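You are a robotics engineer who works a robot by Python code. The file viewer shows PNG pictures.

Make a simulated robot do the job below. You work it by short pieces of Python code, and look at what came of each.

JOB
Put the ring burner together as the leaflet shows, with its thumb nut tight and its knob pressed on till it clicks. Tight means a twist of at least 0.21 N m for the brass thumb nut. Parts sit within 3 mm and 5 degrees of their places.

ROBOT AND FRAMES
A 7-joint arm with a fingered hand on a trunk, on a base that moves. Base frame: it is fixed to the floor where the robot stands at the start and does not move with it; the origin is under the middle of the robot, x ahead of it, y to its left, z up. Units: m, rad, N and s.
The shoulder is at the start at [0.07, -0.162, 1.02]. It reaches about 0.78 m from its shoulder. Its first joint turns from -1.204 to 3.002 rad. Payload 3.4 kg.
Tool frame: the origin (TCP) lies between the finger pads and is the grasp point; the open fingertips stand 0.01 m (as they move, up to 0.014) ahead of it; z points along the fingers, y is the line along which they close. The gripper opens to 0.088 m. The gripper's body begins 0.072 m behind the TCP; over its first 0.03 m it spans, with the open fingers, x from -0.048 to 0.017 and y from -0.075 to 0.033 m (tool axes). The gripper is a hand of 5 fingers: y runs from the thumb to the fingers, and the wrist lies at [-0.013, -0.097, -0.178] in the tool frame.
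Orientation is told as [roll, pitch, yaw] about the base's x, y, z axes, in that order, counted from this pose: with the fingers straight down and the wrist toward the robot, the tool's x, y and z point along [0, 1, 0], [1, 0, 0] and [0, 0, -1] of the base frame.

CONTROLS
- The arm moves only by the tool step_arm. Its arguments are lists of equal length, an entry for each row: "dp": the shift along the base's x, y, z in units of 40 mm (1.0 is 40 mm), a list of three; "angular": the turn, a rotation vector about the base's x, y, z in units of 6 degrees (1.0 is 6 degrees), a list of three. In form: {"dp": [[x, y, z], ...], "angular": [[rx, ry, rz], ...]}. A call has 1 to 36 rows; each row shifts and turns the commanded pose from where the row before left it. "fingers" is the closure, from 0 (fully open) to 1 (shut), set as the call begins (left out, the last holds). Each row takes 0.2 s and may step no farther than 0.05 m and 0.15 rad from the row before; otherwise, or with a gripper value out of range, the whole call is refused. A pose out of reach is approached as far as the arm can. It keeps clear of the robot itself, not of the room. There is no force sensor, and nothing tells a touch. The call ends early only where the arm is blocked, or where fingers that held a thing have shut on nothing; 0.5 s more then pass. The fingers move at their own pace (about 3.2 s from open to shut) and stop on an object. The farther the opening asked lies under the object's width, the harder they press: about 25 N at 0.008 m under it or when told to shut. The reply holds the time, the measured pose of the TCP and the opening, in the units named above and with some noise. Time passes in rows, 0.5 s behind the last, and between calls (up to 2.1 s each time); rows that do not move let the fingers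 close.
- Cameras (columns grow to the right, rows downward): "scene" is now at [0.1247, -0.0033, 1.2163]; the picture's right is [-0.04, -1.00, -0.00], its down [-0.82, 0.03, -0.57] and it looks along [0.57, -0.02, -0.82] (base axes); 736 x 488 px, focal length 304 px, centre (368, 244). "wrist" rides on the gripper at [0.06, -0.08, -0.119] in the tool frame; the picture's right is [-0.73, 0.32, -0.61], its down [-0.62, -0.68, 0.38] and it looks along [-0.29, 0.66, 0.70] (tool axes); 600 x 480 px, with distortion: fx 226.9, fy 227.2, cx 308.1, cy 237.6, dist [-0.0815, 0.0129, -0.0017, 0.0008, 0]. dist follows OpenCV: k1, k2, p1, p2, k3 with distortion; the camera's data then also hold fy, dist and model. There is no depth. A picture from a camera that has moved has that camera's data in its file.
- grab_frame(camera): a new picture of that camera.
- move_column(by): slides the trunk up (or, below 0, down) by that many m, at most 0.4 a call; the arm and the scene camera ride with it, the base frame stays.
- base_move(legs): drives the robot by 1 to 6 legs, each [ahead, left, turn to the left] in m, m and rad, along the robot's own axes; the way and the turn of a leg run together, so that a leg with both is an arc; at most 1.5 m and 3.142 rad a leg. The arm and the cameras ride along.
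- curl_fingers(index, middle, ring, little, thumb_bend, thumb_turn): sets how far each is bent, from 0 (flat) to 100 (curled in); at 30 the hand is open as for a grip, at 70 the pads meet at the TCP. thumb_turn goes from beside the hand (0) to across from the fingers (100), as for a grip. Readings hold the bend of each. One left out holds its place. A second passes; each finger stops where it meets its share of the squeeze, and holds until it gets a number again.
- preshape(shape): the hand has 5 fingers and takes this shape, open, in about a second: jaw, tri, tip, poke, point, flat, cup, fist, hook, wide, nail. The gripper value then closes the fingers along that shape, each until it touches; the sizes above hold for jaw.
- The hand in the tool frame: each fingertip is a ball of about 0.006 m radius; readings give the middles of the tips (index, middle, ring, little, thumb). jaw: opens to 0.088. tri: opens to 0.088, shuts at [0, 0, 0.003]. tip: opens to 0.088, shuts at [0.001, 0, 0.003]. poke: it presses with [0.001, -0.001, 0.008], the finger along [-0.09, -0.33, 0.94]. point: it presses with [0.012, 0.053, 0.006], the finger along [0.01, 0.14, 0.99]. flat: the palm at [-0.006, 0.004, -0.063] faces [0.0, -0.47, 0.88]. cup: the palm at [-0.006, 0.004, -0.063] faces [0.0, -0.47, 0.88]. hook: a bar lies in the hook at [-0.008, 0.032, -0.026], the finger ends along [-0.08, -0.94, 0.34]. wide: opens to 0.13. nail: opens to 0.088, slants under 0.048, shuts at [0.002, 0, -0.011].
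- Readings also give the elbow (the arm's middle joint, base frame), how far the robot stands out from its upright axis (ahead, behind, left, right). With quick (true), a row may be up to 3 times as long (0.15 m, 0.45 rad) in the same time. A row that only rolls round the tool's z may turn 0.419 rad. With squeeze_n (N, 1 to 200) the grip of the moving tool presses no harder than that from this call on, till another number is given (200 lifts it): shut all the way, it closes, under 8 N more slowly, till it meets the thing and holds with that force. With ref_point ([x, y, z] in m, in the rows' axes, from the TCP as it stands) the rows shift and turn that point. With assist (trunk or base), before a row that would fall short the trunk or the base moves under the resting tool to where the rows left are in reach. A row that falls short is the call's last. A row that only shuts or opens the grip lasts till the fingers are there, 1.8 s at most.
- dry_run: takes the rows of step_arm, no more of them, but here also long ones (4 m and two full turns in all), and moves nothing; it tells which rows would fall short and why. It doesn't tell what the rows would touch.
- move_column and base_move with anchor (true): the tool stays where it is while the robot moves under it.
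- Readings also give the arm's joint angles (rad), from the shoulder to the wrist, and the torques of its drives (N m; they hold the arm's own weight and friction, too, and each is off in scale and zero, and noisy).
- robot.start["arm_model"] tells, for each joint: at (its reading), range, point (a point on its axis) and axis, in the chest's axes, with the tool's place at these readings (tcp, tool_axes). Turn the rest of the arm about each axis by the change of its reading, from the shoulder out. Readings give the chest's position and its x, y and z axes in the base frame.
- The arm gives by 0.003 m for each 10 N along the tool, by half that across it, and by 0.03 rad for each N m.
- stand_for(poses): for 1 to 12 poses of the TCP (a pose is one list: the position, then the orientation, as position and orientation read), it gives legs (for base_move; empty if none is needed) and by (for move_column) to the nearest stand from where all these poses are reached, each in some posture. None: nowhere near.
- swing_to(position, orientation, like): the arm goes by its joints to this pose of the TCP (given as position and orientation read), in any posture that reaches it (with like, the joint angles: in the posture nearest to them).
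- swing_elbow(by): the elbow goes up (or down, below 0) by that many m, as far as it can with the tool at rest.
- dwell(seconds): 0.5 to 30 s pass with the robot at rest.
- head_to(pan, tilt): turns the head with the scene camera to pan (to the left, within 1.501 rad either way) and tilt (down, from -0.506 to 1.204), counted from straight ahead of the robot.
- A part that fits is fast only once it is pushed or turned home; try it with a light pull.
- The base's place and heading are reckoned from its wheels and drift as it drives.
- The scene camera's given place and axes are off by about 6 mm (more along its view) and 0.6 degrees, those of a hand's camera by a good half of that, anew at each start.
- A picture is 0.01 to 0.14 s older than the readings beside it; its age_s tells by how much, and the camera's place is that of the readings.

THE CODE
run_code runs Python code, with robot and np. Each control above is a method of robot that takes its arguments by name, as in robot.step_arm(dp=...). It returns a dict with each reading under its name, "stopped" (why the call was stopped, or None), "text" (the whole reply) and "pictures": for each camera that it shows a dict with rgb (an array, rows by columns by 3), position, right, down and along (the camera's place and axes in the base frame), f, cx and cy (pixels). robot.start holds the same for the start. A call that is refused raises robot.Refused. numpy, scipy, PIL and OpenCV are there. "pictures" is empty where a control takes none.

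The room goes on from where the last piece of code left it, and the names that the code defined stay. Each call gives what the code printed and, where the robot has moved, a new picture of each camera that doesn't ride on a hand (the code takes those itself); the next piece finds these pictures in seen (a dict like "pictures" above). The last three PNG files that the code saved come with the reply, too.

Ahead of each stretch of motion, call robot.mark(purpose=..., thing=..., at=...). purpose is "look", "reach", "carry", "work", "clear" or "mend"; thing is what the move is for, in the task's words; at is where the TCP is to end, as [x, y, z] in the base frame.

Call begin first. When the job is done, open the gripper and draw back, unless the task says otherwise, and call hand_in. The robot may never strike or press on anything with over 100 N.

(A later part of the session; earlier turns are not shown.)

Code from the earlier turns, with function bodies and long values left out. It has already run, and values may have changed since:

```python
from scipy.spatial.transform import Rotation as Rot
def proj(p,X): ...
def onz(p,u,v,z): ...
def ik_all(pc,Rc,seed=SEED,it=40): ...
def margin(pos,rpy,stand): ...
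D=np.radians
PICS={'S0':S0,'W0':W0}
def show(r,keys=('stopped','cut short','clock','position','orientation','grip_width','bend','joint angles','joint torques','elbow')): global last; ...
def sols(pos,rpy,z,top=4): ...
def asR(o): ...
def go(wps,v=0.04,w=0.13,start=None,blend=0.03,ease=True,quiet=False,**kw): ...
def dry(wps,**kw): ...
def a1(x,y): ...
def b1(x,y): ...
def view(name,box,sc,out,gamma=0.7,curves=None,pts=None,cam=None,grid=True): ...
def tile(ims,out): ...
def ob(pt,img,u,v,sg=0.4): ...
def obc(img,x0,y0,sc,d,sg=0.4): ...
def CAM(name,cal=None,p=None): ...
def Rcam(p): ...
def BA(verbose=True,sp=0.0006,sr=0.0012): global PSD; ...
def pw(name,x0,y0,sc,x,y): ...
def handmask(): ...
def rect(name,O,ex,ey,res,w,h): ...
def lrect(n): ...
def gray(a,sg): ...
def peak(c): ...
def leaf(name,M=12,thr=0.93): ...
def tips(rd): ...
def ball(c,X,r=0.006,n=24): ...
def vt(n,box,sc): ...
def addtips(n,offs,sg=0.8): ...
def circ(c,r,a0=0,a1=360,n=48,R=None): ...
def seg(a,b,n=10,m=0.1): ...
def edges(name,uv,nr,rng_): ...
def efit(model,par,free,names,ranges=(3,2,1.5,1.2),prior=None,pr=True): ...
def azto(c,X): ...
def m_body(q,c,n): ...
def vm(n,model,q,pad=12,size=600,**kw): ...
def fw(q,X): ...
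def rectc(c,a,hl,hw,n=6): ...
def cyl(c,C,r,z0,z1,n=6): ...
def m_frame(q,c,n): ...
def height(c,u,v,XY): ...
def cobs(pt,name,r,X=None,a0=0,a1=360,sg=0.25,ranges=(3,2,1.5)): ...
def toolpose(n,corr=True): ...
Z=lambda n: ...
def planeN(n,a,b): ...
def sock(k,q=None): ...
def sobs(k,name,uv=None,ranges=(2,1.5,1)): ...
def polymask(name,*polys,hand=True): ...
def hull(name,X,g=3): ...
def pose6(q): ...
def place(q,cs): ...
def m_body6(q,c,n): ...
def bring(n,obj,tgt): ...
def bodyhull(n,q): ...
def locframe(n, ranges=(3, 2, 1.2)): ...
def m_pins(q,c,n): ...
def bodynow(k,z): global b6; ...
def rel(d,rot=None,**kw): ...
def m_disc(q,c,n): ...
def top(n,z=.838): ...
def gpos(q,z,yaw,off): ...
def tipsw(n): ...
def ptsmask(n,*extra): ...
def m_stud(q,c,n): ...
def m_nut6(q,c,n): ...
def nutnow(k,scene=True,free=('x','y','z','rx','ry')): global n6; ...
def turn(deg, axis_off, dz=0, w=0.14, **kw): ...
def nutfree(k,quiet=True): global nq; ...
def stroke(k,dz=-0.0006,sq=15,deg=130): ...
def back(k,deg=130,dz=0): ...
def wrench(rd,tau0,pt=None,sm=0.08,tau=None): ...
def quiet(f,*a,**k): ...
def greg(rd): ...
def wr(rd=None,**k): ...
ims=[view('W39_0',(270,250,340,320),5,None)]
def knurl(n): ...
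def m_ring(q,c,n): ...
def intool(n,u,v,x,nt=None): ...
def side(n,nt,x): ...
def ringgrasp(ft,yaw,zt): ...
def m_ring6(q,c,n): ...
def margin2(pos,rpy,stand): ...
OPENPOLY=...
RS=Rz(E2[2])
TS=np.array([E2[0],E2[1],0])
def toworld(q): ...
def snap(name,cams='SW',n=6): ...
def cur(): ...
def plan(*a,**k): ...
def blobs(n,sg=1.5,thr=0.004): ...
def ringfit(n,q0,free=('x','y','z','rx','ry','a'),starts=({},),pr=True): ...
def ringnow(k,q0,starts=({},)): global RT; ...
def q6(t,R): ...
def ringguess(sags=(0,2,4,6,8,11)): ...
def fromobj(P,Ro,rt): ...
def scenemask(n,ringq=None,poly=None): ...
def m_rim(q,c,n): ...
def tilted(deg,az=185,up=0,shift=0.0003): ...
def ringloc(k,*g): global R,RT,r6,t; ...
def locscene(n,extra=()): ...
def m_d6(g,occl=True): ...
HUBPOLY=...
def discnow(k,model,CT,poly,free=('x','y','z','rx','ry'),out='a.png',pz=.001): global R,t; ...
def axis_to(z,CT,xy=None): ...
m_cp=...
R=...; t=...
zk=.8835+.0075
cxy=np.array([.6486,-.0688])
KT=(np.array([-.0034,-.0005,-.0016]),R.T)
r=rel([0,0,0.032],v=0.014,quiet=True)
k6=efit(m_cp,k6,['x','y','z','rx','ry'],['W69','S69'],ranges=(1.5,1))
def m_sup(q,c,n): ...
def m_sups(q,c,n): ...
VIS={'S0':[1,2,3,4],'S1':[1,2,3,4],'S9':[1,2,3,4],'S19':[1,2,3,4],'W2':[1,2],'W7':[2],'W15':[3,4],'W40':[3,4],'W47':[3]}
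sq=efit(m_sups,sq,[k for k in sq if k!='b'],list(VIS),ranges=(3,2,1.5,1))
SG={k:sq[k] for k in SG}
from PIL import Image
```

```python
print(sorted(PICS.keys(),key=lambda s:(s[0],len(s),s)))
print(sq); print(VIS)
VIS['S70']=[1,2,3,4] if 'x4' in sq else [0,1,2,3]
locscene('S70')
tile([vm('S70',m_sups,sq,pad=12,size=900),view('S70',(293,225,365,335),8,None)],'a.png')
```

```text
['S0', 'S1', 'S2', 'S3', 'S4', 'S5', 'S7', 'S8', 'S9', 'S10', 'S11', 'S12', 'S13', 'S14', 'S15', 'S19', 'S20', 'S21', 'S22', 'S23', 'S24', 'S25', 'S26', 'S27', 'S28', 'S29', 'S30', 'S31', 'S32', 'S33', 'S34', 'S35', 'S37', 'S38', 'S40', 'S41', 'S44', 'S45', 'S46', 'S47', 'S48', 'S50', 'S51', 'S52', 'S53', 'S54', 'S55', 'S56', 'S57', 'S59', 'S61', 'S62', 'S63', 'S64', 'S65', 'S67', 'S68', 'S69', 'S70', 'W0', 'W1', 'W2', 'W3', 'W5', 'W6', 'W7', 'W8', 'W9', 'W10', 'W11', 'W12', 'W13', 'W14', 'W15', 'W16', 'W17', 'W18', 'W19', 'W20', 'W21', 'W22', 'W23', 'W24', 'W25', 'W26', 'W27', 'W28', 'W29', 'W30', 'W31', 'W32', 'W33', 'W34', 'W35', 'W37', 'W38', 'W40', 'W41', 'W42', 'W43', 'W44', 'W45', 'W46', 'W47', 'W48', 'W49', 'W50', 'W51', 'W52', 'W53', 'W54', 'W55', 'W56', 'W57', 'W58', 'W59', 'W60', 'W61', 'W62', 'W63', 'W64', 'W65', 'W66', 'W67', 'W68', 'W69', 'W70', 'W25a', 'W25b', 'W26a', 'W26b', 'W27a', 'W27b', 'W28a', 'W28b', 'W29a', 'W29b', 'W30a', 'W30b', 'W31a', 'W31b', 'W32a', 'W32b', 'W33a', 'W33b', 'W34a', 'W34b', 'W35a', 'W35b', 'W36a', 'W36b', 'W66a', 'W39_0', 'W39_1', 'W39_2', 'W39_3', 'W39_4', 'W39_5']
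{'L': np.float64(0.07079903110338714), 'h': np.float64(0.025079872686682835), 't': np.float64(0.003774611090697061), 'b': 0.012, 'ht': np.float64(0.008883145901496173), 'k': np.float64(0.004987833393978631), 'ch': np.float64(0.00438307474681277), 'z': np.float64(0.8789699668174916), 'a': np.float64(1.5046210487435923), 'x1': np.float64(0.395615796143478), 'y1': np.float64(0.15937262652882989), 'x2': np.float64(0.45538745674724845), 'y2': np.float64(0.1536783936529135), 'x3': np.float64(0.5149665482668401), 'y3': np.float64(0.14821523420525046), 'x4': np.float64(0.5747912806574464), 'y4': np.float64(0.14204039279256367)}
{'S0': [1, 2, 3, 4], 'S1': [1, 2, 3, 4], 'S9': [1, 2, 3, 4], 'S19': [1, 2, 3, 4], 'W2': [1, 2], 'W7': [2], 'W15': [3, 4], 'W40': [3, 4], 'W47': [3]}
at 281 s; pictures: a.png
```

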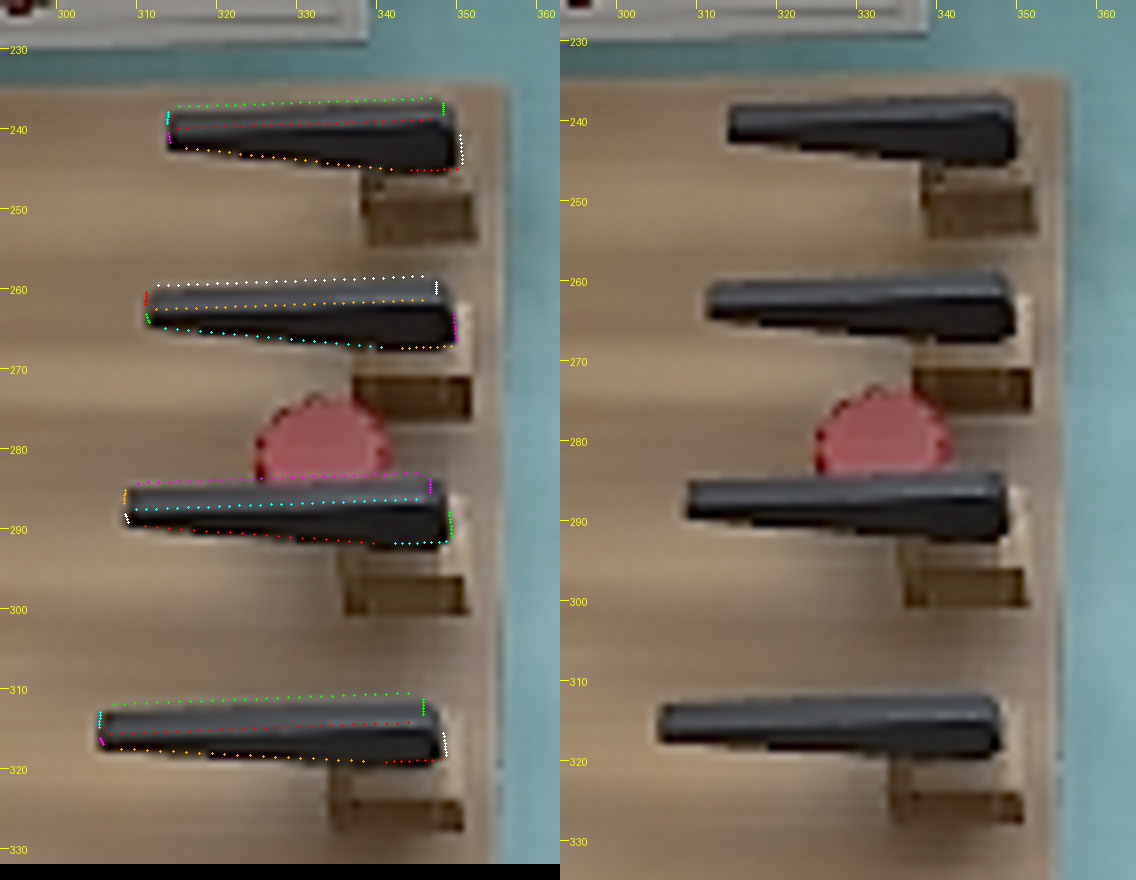

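```python
def bestviews(P,k=8,marg=30):
    o=[]
    for n in PICS:
        if n[0]!='W':continue
        c=CAM(n);d=np.array(P)-c['position']
        if d@c['along']<0.3*np.linalg.norm(d):continue
        uv=proj(c,np.array([P]))[0]
        if marg<uv[0]<600-marg and marg<uv[1]<480-marg and handmask()[int(uv[1]),int(uv[0])]:o.append((round(float(d@c['along']),3),n,uv.round()))
    return sorted(o)[:k]
print(bestviews([0.515,0.148,0.86],12));print(bestviews([0.487,0.17,0.85],12))
c=CAM('S70')
P7=onz(c,np.array([268,178]),0.925) if True else None
print(P7)
print(bestviews(np.ravel(P7),8))
ims=[]
for d,n,uv in bestviews([0.487,0.165,0.855],40):
    if n in('W7','W47','W48','W2','W15','W40','W58','W64'):
        u,v=uv.astype(int);ims.append(view(n,(u-80,v-80,u+80,v+80),4,None))
tile(ims[:3],'a.png');tile(ims[3:6],'b.png')
ims=[]
for d,n,uv in bestviews(np.ravel(P7),3):
    u,v=uv.astype(int);ims.append(view(n,(u-70,v-60,u+90,v+100),4,None))
tile(ims,'c.png')
```

```text
[(0.151, 'W50', array([419., 404.])), (0.153, 'W49', array([420., 402.])), (0.154, 'W51', array([418., 403.])), (0.166, 'W48', array([386., 403.])), (0.171, 'W52', array([373., 430.])), (0.174, 'W56', array([117.,  48.])), (0.175, 'W55', array([116.,  50.])), (0.177, 'W57', array([120.,  51.])), (0.184, 'W53', array([114.,  67.])), (0.186, 'W54', array([120.,  65.])), (0.188, 'W58', array([120.,  69.])), (0.209, 'W46', array([314., 435.]))]
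[(0.139, 'W50', array([377., 412.])), (0.139, 'W51', array([378., 413.])), (0.14, 'W49', array([378., 410.])), (0.153, 'W48', array([344., 409.])), (0.161, 'W52', array([332., 435.])), (0.172, 'W56', array([78., 34.])), (0.173, 'W55', array([77., 37.])), (0.174, 'W57', array([82., 37.])), (0.177, 'W60', array([432., 416.])), (0.178, 'W53', array([74., 50.])), (0.184, 'W54', array([84., 53.])), (0.186, 'W58', array([84., 57.]))]
Traceback (most recent call last):
  File "code94", line 12, in <module>
    P7=onz(c,np.array([268,178]),0.925) if True else None
       ~~~^^^^^^^^^^^^^^^^^^^^^^^^^^^^^
TypeError: onz() missing 1 required positional argument: 'z'
at 281 s; pictures: none, as the robot has not moved
```

```python
P7=onz(c,268,178,0.925)
print(P7)
print(bestviews(np.ravel(P7),8))
tile([view('W50',(310,340,490,480),5,None),view('W48',(280,340,460,480),5,None)],'a.png')
tile([view('W53',(20,0,200,140),5,None),view('W60',(360,340,540,480),5,None)],'b.png')
ims=[]
for d,n,uv in bestviews(np.ravel(P7),3):
    u,v=uv.astype(int);ims.append(view(n,(u-70,v-60,u+90,v+100),4,None))
tile(ims,'c.png')
```

```text
[0.7409 0.3166 0.925 ]
[(0.207, 'W43', array([451., 119.])), (0.21, 'W44', array([444., 122.])), (0.218, 'W45', array([436., 129.])), (0.249, 'W41', array([392., 154.])), (0.249, 'W42', array([392., 154.])), (0.25, 'W40', array([392., 155.])), (0.273, 'W50', array([442., 135.])), (0.275, 'W49', array([441., 136.]))]
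at 281 s; pictures: a.png, b.png, c.png
```

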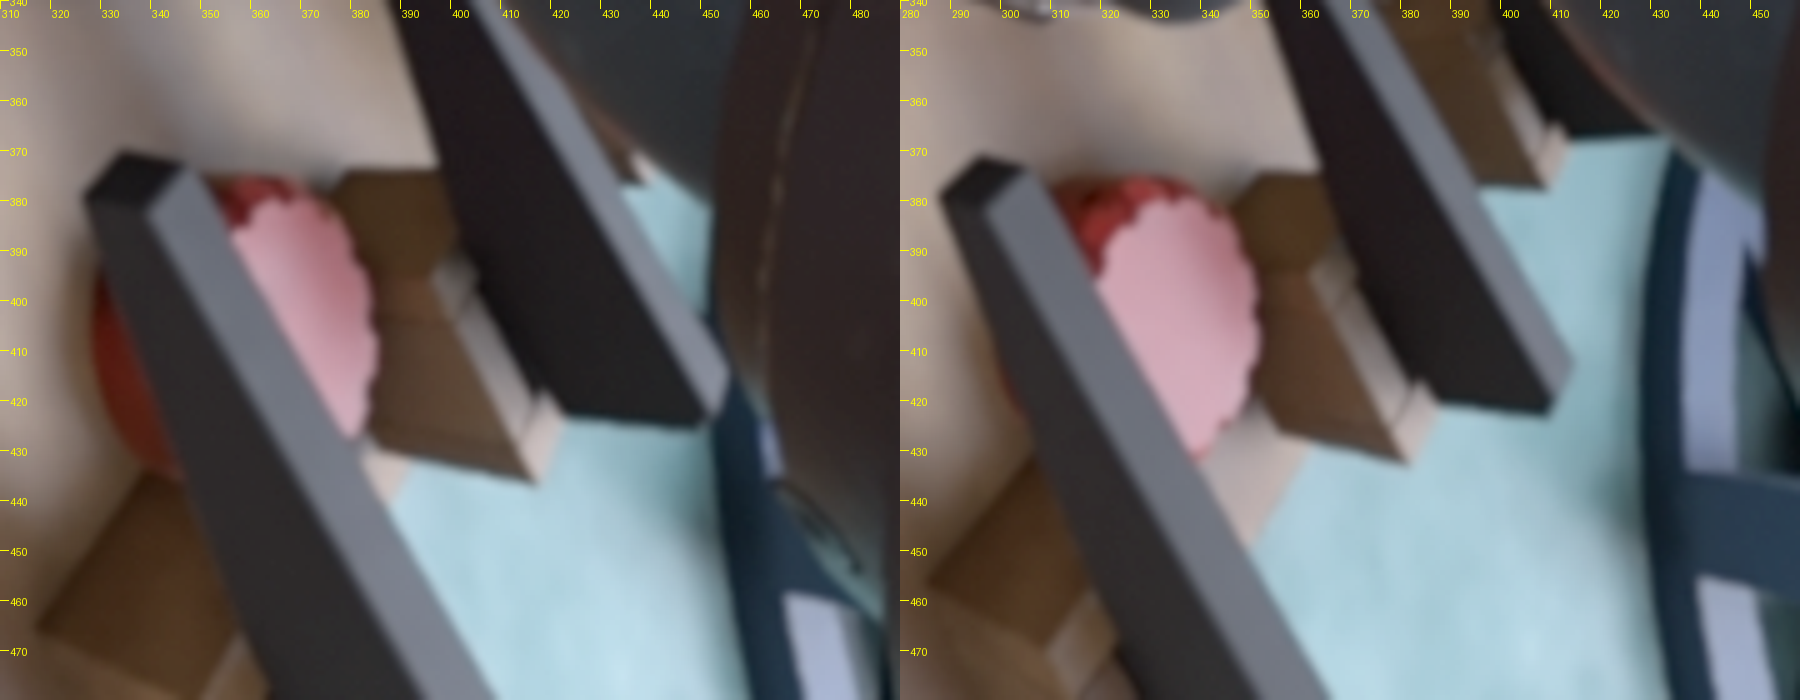

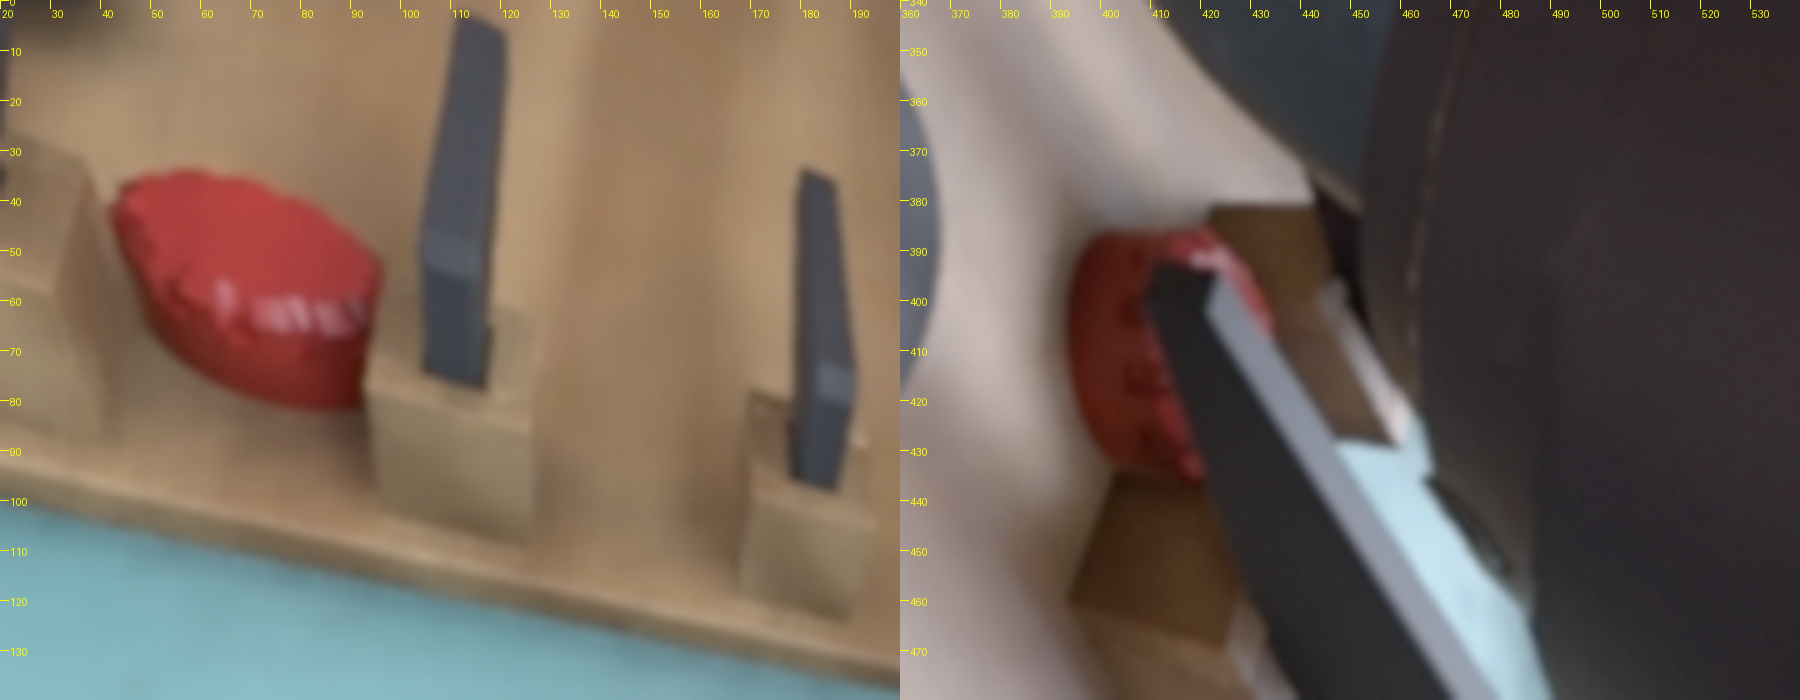

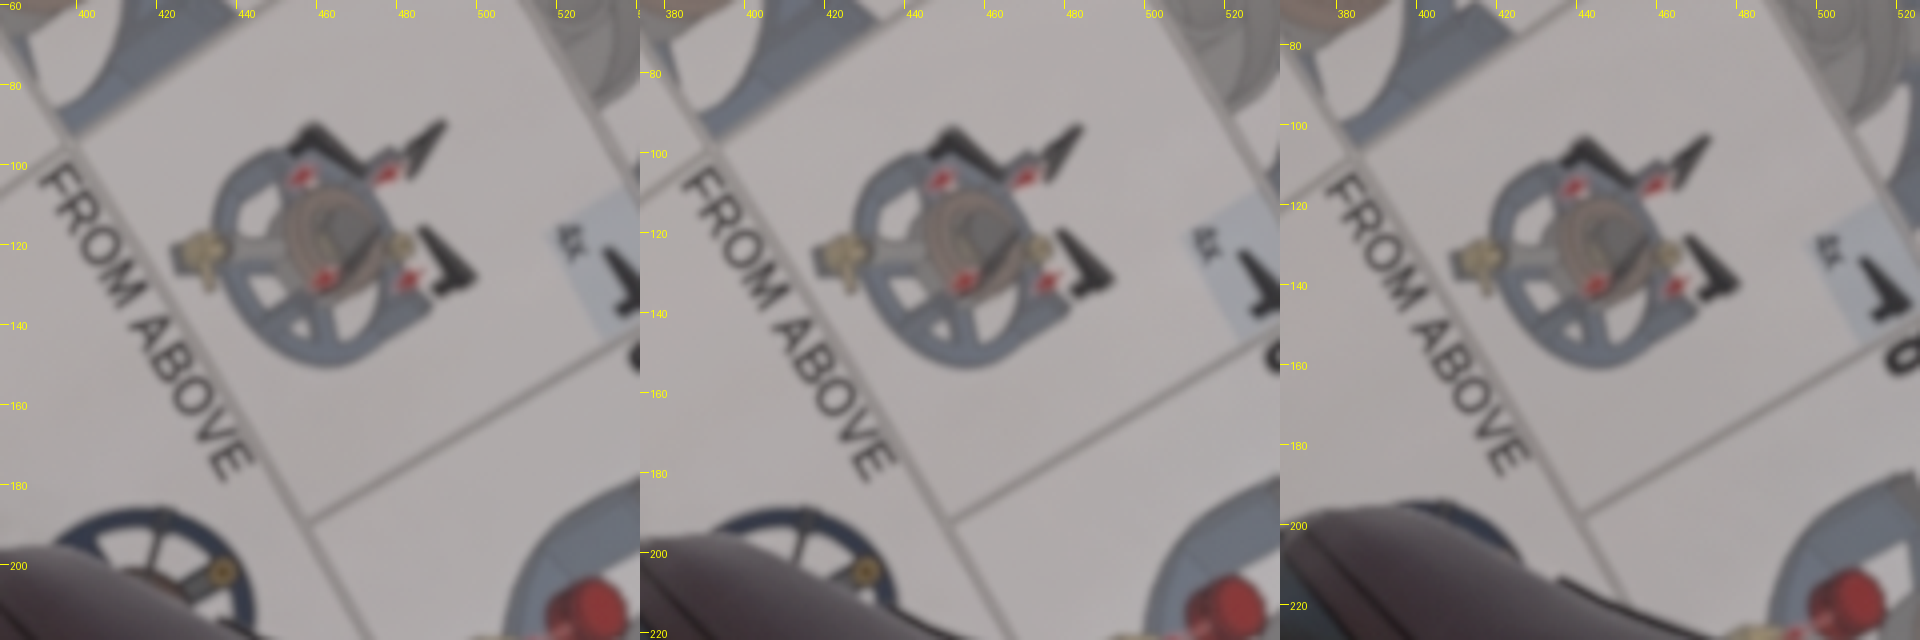

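```python
for n in sorted([k for k in PICS if k[0]=='W'],key=lambda s:PICS[s].get('rd',{}).get('clock',0)):
    rd=PICS[n].get('rd')
    if rd and (n[-1].isdigit()) and '_' not in n: print(n,rd.get('shape'),rd['grip_width'],rd.get('bend'),(np.array(rd['fingertips'])*1e3).round().astype(int).tolist())
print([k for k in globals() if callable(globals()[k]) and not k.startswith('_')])
```

```text
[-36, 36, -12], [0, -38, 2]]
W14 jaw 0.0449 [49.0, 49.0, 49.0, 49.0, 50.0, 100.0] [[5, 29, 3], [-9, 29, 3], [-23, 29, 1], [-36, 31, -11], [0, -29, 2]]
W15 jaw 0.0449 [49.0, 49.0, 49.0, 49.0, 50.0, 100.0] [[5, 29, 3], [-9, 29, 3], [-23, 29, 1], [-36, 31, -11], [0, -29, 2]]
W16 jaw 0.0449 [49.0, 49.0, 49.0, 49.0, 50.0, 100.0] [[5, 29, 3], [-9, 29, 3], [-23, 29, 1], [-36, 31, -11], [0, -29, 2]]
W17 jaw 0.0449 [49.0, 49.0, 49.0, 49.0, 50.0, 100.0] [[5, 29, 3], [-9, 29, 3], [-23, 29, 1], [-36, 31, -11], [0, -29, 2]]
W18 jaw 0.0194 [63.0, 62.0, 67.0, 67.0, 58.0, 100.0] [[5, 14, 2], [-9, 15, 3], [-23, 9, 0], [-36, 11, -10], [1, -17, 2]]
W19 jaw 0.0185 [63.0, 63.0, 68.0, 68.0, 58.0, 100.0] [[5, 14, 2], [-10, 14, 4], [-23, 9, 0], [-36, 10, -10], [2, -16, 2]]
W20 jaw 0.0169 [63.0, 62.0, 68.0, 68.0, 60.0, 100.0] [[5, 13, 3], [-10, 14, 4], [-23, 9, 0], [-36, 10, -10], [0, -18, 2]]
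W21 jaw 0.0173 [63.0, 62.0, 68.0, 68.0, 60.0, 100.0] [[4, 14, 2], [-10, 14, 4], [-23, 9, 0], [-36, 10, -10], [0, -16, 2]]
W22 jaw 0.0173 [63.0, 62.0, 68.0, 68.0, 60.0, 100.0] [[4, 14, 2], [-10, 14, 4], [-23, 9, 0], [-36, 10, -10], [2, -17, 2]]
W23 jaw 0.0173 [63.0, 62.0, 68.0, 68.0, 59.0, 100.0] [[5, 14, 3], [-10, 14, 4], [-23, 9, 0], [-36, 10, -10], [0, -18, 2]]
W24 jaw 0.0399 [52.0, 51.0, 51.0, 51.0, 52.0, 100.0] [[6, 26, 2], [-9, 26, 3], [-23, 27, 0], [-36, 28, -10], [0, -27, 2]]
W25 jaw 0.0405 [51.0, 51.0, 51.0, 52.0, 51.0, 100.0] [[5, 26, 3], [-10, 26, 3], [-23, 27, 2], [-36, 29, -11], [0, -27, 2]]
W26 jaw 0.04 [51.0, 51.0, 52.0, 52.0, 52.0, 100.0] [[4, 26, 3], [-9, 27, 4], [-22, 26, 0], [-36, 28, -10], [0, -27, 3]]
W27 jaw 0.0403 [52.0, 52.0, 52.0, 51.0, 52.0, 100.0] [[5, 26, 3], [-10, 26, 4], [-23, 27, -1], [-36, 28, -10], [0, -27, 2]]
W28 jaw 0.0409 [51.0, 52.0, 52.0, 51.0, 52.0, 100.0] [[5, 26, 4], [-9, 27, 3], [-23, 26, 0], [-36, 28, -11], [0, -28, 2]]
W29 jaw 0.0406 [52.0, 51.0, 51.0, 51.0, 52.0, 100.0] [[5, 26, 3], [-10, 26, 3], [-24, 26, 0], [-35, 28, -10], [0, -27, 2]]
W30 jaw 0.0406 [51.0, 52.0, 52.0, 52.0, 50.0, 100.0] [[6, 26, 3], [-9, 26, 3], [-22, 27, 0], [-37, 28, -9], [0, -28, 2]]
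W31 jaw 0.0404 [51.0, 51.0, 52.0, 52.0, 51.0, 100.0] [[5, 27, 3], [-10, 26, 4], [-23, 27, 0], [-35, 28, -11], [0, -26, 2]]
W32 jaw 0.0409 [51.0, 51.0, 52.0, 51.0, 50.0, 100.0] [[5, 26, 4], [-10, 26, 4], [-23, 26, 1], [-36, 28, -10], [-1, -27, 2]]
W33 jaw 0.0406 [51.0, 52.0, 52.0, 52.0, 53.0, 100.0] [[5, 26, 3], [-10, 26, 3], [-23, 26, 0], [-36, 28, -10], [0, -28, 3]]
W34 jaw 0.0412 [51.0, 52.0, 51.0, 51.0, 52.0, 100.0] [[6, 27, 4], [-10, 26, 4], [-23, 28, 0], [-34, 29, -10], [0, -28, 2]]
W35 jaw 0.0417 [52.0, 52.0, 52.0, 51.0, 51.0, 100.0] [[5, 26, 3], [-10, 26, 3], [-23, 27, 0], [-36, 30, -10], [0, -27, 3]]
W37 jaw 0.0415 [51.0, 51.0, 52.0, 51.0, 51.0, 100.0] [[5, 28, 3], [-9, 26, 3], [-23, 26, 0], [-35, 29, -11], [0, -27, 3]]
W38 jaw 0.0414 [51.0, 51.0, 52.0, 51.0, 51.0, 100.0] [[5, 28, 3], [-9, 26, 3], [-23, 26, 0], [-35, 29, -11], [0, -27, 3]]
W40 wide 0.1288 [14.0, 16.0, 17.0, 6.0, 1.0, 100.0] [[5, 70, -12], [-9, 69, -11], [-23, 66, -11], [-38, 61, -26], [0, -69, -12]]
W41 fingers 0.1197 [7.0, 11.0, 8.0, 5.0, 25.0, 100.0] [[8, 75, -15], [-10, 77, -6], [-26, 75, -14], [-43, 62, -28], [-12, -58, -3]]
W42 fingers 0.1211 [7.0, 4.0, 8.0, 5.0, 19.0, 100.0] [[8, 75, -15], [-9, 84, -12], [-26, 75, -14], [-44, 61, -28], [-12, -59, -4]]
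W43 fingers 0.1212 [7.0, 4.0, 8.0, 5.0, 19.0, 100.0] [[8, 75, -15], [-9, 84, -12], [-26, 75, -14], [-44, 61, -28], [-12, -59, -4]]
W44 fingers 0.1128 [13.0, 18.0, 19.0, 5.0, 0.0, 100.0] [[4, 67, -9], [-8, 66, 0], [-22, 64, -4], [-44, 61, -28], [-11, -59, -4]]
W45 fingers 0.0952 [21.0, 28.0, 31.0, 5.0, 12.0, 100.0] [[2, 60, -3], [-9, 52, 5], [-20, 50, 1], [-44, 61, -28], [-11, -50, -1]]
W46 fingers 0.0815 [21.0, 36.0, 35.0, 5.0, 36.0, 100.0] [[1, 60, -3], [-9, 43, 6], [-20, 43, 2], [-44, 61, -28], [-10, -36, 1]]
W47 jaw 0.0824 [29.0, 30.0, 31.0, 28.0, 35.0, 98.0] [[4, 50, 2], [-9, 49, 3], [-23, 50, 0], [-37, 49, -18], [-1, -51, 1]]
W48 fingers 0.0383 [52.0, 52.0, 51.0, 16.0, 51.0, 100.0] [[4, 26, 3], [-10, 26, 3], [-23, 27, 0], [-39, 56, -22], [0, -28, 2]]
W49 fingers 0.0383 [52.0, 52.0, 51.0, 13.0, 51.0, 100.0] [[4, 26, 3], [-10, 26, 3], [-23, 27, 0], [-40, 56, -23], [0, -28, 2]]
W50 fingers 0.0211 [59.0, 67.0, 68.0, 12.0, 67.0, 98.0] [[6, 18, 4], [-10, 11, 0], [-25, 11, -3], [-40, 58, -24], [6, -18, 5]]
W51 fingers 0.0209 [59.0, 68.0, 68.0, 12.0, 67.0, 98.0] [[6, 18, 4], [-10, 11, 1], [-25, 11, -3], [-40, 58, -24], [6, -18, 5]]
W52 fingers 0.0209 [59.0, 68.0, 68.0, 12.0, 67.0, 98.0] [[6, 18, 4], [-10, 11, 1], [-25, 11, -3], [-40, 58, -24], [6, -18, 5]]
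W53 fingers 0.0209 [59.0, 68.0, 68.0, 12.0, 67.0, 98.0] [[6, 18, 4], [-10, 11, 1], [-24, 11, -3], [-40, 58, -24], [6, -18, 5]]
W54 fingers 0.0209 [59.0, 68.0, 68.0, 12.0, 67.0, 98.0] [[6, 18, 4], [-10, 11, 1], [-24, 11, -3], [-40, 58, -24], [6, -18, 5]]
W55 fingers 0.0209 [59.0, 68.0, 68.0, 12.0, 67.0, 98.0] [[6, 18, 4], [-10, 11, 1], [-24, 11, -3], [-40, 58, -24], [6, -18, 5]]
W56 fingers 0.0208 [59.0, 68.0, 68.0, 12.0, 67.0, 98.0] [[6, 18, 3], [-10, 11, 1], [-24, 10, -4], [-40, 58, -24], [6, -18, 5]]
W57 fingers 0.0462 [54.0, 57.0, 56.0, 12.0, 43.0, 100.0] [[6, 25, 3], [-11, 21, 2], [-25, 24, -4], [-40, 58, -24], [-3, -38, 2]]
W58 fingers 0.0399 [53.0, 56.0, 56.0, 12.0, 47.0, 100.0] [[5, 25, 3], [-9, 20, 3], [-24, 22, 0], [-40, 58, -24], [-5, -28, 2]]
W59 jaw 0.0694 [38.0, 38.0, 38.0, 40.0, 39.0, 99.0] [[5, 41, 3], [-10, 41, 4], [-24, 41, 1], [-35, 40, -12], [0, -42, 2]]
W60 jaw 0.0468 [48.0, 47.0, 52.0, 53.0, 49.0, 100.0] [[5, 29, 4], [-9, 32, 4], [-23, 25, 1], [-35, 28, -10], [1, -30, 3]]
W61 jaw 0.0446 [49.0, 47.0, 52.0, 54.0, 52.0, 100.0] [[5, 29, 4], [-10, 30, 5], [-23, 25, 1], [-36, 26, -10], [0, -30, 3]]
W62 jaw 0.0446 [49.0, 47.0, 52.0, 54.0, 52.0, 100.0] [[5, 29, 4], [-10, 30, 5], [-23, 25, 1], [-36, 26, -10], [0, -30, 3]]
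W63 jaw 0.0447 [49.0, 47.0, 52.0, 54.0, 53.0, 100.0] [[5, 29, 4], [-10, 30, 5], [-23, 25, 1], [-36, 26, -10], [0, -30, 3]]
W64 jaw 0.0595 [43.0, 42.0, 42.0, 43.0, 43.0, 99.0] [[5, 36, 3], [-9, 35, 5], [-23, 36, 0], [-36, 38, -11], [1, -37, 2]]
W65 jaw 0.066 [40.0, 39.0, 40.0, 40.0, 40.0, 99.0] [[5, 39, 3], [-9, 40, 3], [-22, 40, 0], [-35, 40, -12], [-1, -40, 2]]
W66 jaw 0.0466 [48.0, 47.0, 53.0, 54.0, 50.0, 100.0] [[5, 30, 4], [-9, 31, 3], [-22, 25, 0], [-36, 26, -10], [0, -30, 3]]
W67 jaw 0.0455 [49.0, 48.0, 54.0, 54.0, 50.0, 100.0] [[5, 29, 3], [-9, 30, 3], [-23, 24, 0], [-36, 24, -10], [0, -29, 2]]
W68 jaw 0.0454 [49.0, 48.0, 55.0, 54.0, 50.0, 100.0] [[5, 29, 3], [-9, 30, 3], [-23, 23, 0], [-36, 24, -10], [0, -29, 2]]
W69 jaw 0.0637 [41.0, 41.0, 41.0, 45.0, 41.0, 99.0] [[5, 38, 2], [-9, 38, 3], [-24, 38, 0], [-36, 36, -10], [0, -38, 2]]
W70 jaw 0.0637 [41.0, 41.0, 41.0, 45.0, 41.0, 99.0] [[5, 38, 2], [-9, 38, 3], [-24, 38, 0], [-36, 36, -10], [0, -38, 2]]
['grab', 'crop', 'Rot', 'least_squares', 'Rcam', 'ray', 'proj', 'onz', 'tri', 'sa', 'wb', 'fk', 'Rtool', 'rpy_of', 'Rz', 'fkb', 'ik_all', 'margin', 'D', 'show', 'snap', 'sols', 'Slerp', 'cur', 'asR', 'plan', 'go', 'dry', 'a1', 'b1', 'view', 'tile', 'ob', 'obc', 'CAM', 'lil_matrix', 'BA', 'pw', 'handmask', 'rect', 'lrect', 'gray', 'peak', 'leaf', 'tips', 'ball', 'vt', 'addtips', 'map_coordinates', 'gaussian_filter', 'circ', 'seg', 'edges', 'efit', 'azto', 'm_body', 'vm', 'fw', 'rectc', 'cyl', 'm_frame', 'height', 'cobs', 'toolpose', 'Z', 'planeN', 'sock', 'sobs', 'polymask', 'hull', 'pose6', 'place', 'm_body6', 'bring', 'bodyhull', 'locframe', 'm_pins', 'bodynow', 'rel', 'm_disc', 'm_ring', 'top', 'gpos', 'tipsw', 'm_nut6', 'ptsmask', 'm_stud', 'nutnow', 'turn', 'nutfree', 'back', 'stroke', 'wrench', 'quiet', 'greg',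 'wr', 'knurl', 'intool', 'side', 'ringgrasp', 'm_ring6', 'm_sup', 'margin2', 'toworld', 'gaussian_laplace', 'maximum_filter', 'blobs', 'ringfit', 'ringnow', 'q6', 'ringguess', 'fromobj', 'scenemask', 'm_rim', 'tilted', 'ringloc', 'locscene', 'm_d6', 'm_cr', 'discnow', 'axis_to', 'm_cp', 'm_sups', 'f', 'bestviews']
at 281 s; pictures: none, as the robot has not moved
```

```python
def supq(i): return dict(SG,x=sq['x%d'%i],y=sq['y%d'%i],z=sq['z'],rx=0,ry=0,a=D(84.7))
def seatq(k):
    P,a=sock(k);return dict(SG,x=P[0],y=P[1],z=P[2]+SG['h'],rx=0,ry=0,a=a+np.pi)
def tcp_for(q,flip,al=.008,dz=-.006):
    tq,Rq=pose6(q);yaw=np.degrees(q['a'])-90+(180 if flip else 0);yaw=(yaw+90)%360-90
    return tq+Rq@np.array([al,0,dz]),yaw
up=lambda P,h:np.array(P)+[0,0,h]
SEQ=[(3,'sNR',0),(4,'sFR',0),(2,'sNL',1),(1,'sFL',1)]
W=[];lab=[];py=20;pp=cur()[0]
def add(P,y,l):
    global py,pp
    if abs(y-py)>100:
        W.append(((pp+P)/2,(y+py)/2));lab.append('mid')
    W.append((P,y));lab.append(l);py=y;pp=P
for i,k,fl in SEQ:
    P,y=tcp_for(supq(i),fl);Q,y2=tcp_for(seatq(k),fl);print(i,k,P,y,Q,y2)
    add(up(P,.05),y,'h%d'%i);add(P,y,'g%d'%i);add(up(P,.07),y,'l%d'%i);add(up(Q,.05),y2,'h'+k);add(Q,y2,k);add(up(Q,.04),y2,'u'+k)
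def rawdry(W):
    p,R_=cur();dp=[];an=[]
    for P,o in W:
        Rn=asR(o);dp.append(((np.array(P)-p)@RS/.04).tolist());an.append((Rot.from_matrix(Rn@R_.T).as_rotvec()@RS/D(6)).tolist());p,R_=np.array(P),Rn
    r=robot.dry_run(dp=dp,angular=an);print(r['text']);return r
print(list(enumerate(lab,1)));rr=rawdry(W)
print(last['joint angles'],[j['range'] for j in robot.start['arm_model']['joints']] if 'joints' in robot.start['arm_model'] else robot.start['arm_model'])
```

```text
3 sNR [0.5157 0.1562 0.873 ] -5.299999999999997 [ 0.5704 -0.1316  0.906 ] -51.16693705430936
4 sFR [0.5755 0.15   0.873 ] -5.299999999999997 [ 0.711  -0.1468  0.906 ] 38.833062945690585
2 sNL [0.4561 0.1616 0.873 ] 174.7 [0.5856 0.009  0.906 ] 38.83306294569064
1 sFL [0.3964 0.1673 0.873 ] 174.7 [ 0.7262 -0.0062  0.906 ] -51.16693705430936
[(1, 'h3'), (2, 'g3'), (3, 'l3'), (4, 'hsNR'), (5, 'sNR'), (6, 'usNR'), (7, 'h4'), (8, 'g4'), (9, 'l4'), (10, 'hsFR'), (11, 'sFR'), (12, 'usFR'), (13, 'mid'), (14, 'h2'), (15, 'g2'), (16, 'l2'), (17, 'mid'), (18, 'hsNL'), (19, 'sNL'), (20, 'usNL'), (21, 'mid'), (22, 'h1'), (23, 'g1'), (24, 'l1'), (25, 'mid'), (26, 'hsFL'), (27, 'sFL'), (28, 'usFL')]
every row is in reach
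fingertips at the last pose, as now bent (base frame): [[0.752, -0.036, 0.943], [0.741, -0.045, 0.943], [0.73, -0.053, 0.946], [0.719, -0.06, 0.957], [0.701, 0.021, 0.944]]
[1.602, 1.1, -2.129, 1.569, 1.131, -0.463, 0.682] {'at': [2.66843, -0.27437, -1.46485, 1.99352, 1.96088, -1.37567, 2.25305], 'range': [[-1.15192, 2.96706], [-0.40143, 2.56563], [-2.56563, 2.56563], [0.03491, 2.51327], [-2.86234, 2.86234], [-1.41372, 1.41372], [-3.00197, 3.00197]], 'point': [[0.07, -0.0949, 0.0], [0.07, -0.1615, 0.0], [0.1107, -0.1364, 0.0794], [0.1994, -0.0504, 0.2592], [0.1767, 0.0315, 0.2353], [0.1096, 0.1667, 0.1419], [0.1427, 0.1667, 0.0979]], 'axis': [[0.0, -1.0, 0.0002], [0.8901, -0.0001, -0.4557], [0.4387, 0.2711, 0.8568], [-0.8721, -0.1017, 0.4787], [-0.3778, 0.7617, -0.5264], [0.6193, 0.6305, 0.4679], [0.6019, 0.0013, -0.7985]], 'slides': [False, False, False, False, False, False, False], 'tcp': [0.2065, 0.1795, -0.0359], 'tool_axes': [[-0.0008, 1.0, 0.001], [1.0, 0.0008, 0.0002], [0.0002, 0.001, -1.0]]}
at 281 s; pictures: scene
```

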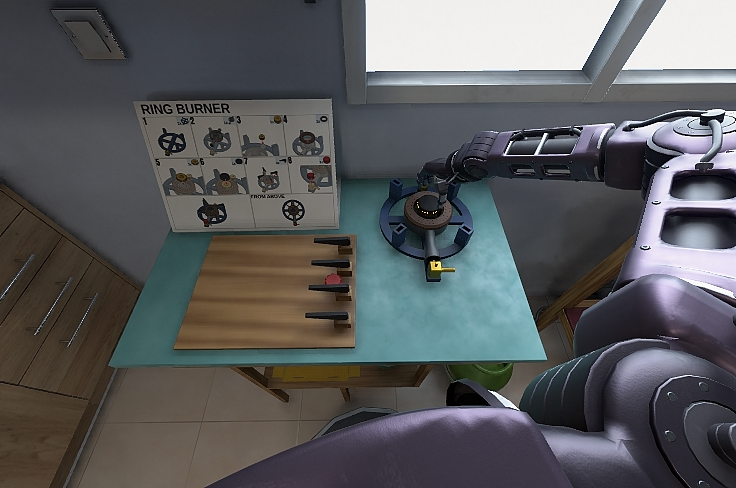

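```python
P,y=tcp_for(supq(3),0)
robot.mark(purpose='reach',thing='pan support',at=P.tolist())
r=robot.preshape(shape='tri');show(r,('grip_width','bend','fingertips','position'))
W_=[((0.60,0.02,0.94),8),(up(P,.05),y),(up(P,.028),y)]
rr=dry(W_)
if 'every row' in rr['text']:
    r=go(W_,fingers=0.66,squeeze_n=15);print(last['fingertips'])
snap('71')
tile([view('W71',(0,0,600,480),2,None,curves=m_sup(supq(3),CAM('W71'),'W71'))],'a.png')
```

```text
position [0.6481, -0.0671, 0.9217]
  grip_width 0.0862
  bend [31.0, 31.0, 94.0, 92.0, 30.0, 97.0]
  fingertips [[0.0074, 0.0487, 0.002], [-0.0066, 0.0491, 0.0042], [-0.0207, -0.0062, -0.0456], [-0.0298, -0.0084, -0.0471], [0.0004, -0.0505, 0.0022]]
9 every row is in reach
fingertips at the last pose, as now bent (base frame): [[0.564, 0.156, 0.899], [0.563, 0.142, 0.897], [0.507, 0.134, 0.946], [0.504, 0.125, 0.948], [0.465, 0.159, 0.899]]
  clock 283.8
  position [0.5171, 0.1535, 0.9014]
  orientation [-0.001, -0.004, -0.099]
  grip_width 0.0296
  bend [57.0, 57.0, 95.0, 96.0, 56.0, 100.0]
  joint angles [1.515, 0.485, -2.161, 2.011, 0.62, -1.368, 2.18]
  joint torques [11.28, -0.32, 3.65, 0.92, -0.21, -0.26, -0.12]
  elbow [0.4505, -0.0693, 1.2185]
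  joints allow a turn about the tool's z of [1.396, -1.396]
[[0.0073, 0.02, 0.0034], [-0.0069, 0.0214, 0.0022], [-0.0206, -0.0064, -0.0459], [-0.031, -0.0072, -0.0516], [0.0, -0.0225, 0.0032]]
at 284 s; pictures: scene, a.png
```

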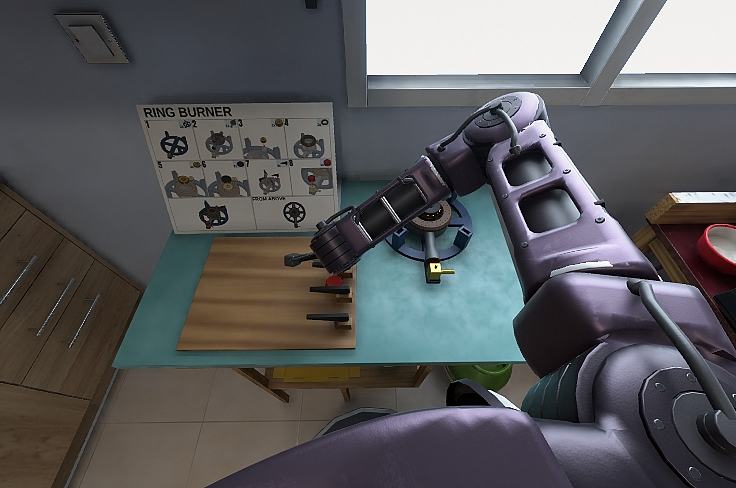

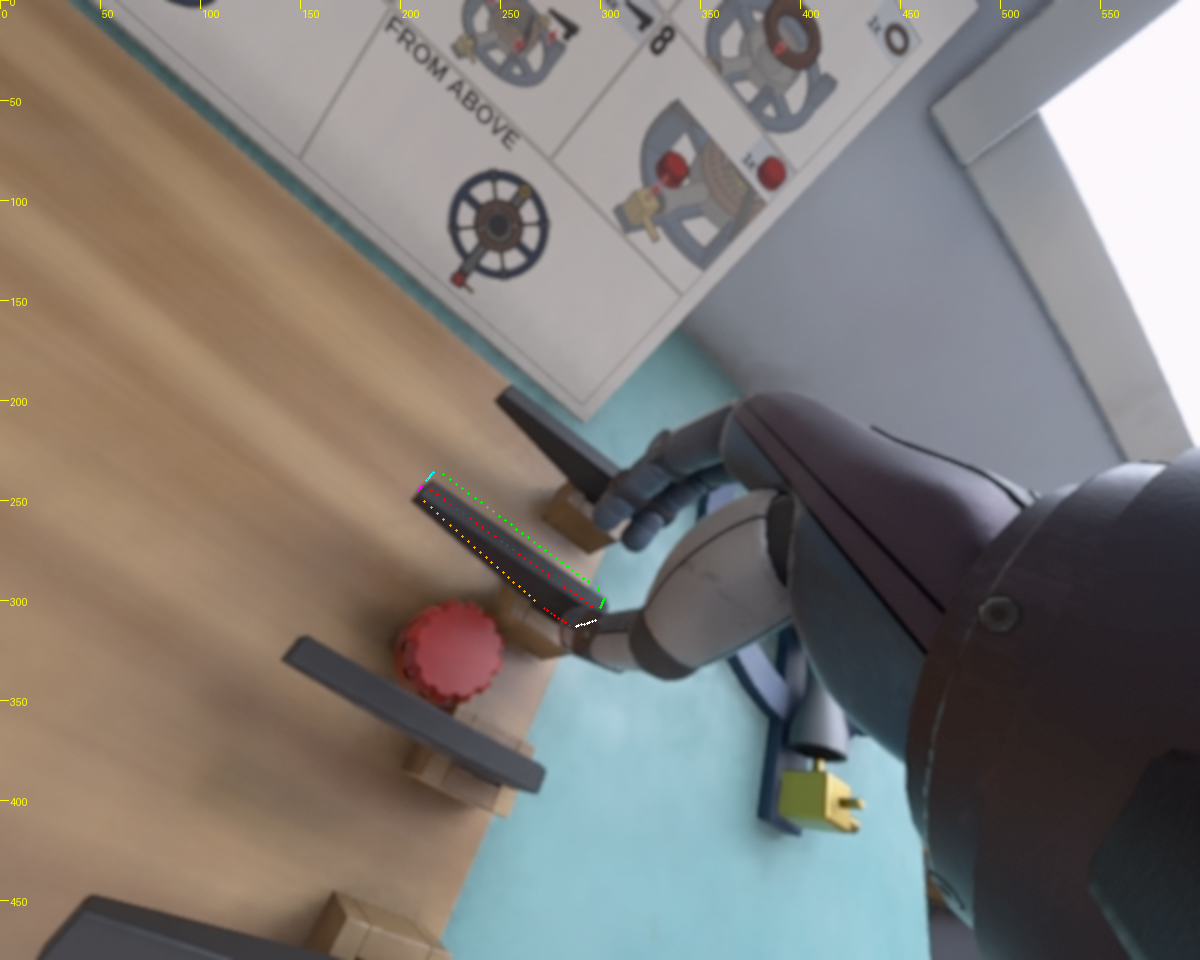

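```python
TRIOPEN=[(293,255),(325,215),(370,195),(420,190),(420,320),(340,345),(300,340),(275,325),(280,303),(312,298),(308,272)]
polymask('W71',TRIOPEN)
ims=[];Q71={}
for i in (2,3,4):
    q0=supq(i);q0['x']-=.003
    q=efit(m_sup,q0,['x','y','z','a','rx','ry'],['W71'],ranges=(4,3,2,1.2),prior=dict(z=.0005,rx=.01,ry=.005));Q71[i]=q
    ims.append(vm('W71',m_sup,q,pad=10,size=650))
tile(ims,'a.png');print(toolpose('W71'),cur(),RS,TS, last['robot x, y, heading'],last['chest position'])
```

```text
{'x': '0.4535(0.1)', 'y': '0.1540(0.1)', 'z': '0.8762(1.2)', 'a': '1.4757(2.3)', 'rx': '-0.0019(12.2)', 'ry': '0.0373(7.3)'} n 102 mad 0.2
Traceback (most recent call last):
  File "code99", line 6, in <module>
    q=efit(m_sup,q0,['x','y','z','a','rx','ry'],['W71'],ranges=(4,3,2,1.2),prior=dict(z=.0005,rx=.01,ry=.005));Q71[i]=q
  File "code17", line 40, in efit
    so=least_squares(f,x,loss='cauchy',f_scale=0.4,x_scale=1e-3);x=so.x
  File "code17", line 37, in f
    q=mk(x);o=[(((proj(cams[n],np.concatenate(model(q,cams[n],n)))-T[n][0])*T[n][1]).sum(1))[T[n][2]] for n in names]
                  ~~~~~~~~~~~~~~~~~~~~~~~~~~~~~~~~~~~~~~~~~~~~~~~~^~~~~~~~
ValueError: operands could not be broadcast together with shapes (113,2) (108,2)
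at 284 s; pictures: none, as the robot has not moved
```

```python
def m_sup(q,c,n):
    L,h,t2,b=q['L'],q['h'],q['t'],q['b'];tq,Rq=pose6(q);cl=Rq.T@(c['position']-tq);sd=q.get('sd') or np.sign(cl[1])
    o=[seg([-b+.005,s_*t2,0],[L,s_*t2,0],28,.04) for s_ in(1,-1)]+[seg([L,-t2,0],[L,t2,0],6,.25),seg([L,sd*t2,0],[L,sd*t2,-q['ht']],4,.25),seg([L,sd*t2,-q['ht']],[q['k'],sd*t2,-h],20,.06),seg([-b,sd*t2,-.005],[-b,sd*t2,-h],8,.15),seg([-b,sd*t2,-h],[q['k'],sd*t2,-h],8,.1),seg([-b+q['ch'],-t2,0],[-b+q['ch'],t2,0],6,.25)]
    return place(q,o)
ims=[];Q71={}
for i in (2,3,4):
    q0=supq(i);q0['x']-=.002;q0['ry']=.02
    q=efit(m_sup,q0,['x','y','z','a','rx','ry'],['W71'],ranges=(4,3,2,1.2),prior=dict(z=.0005,rx=.01,ry=.01));Q71[i]=q
    ims.append(vm('W71',m_sup,q,pad=10,size=650))
tile(ims,'a.png');print(toolpose('W71'),cur(),RS,TS, last['robot x, y, heading'],last['chest position'])
tile([view('W71',(190,220,340,350),8,None)],'b.png')
```

```text
{'x': '0.4535(0.1)', 'y': '0.1540(0.1)', 'z': '0.8762(1.2)', 'a': '1.4759(2.3)', 'rx': '-0.0015(11.9)', 'ry': '0.0368(7.2)'} n 102 mad 0.21
{'x': '0.5132(0.4)', 'y': '0.1494(0.7)', 'z': '0.8789(0.6)', 'a': '1.4168(25.5)', 'rx': '-0.1579(42.1)', 'ry': '0.0316(15.2)'} n 93 mad 0.08
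{'x': '0.5731(0.6)', 'y': '0.1437(0.8)', 'z': '0.8790(0.6)', 'a': '1.3924(38.8)', 'rx': '-0.1533(39.5)', 'ry': '0.0160(12.5)'} n 80 mad 0.1
(array([0.5158, 0.1547, 0.9003]), array([[ 0.095 ,  0.9955,  0.0045],
       [ 0.9955, -0.095 , -0.0014],
       [-0.0009,  0.0046, -1.    ]])) (array([0.5173, 0.1557, 0.9014]), array([[ 0.0955,  0.9954,  0.0039],
       [ 0.9954, -0.0955, -0.0014],
       [-0.001 ,  0.004 , -1.    ]])) [[ 1.     -0.0034  0.    ]
 [ 0.0034  1.      0.    ]
 [ 0.      0.      1.    ]] [0.0007 0.0005 0.    ] [0.0461, 0.1316, 0.227] [0.0468, 0.1311, 1.2507]
at 284 s; pictures: a.png, b.png
```

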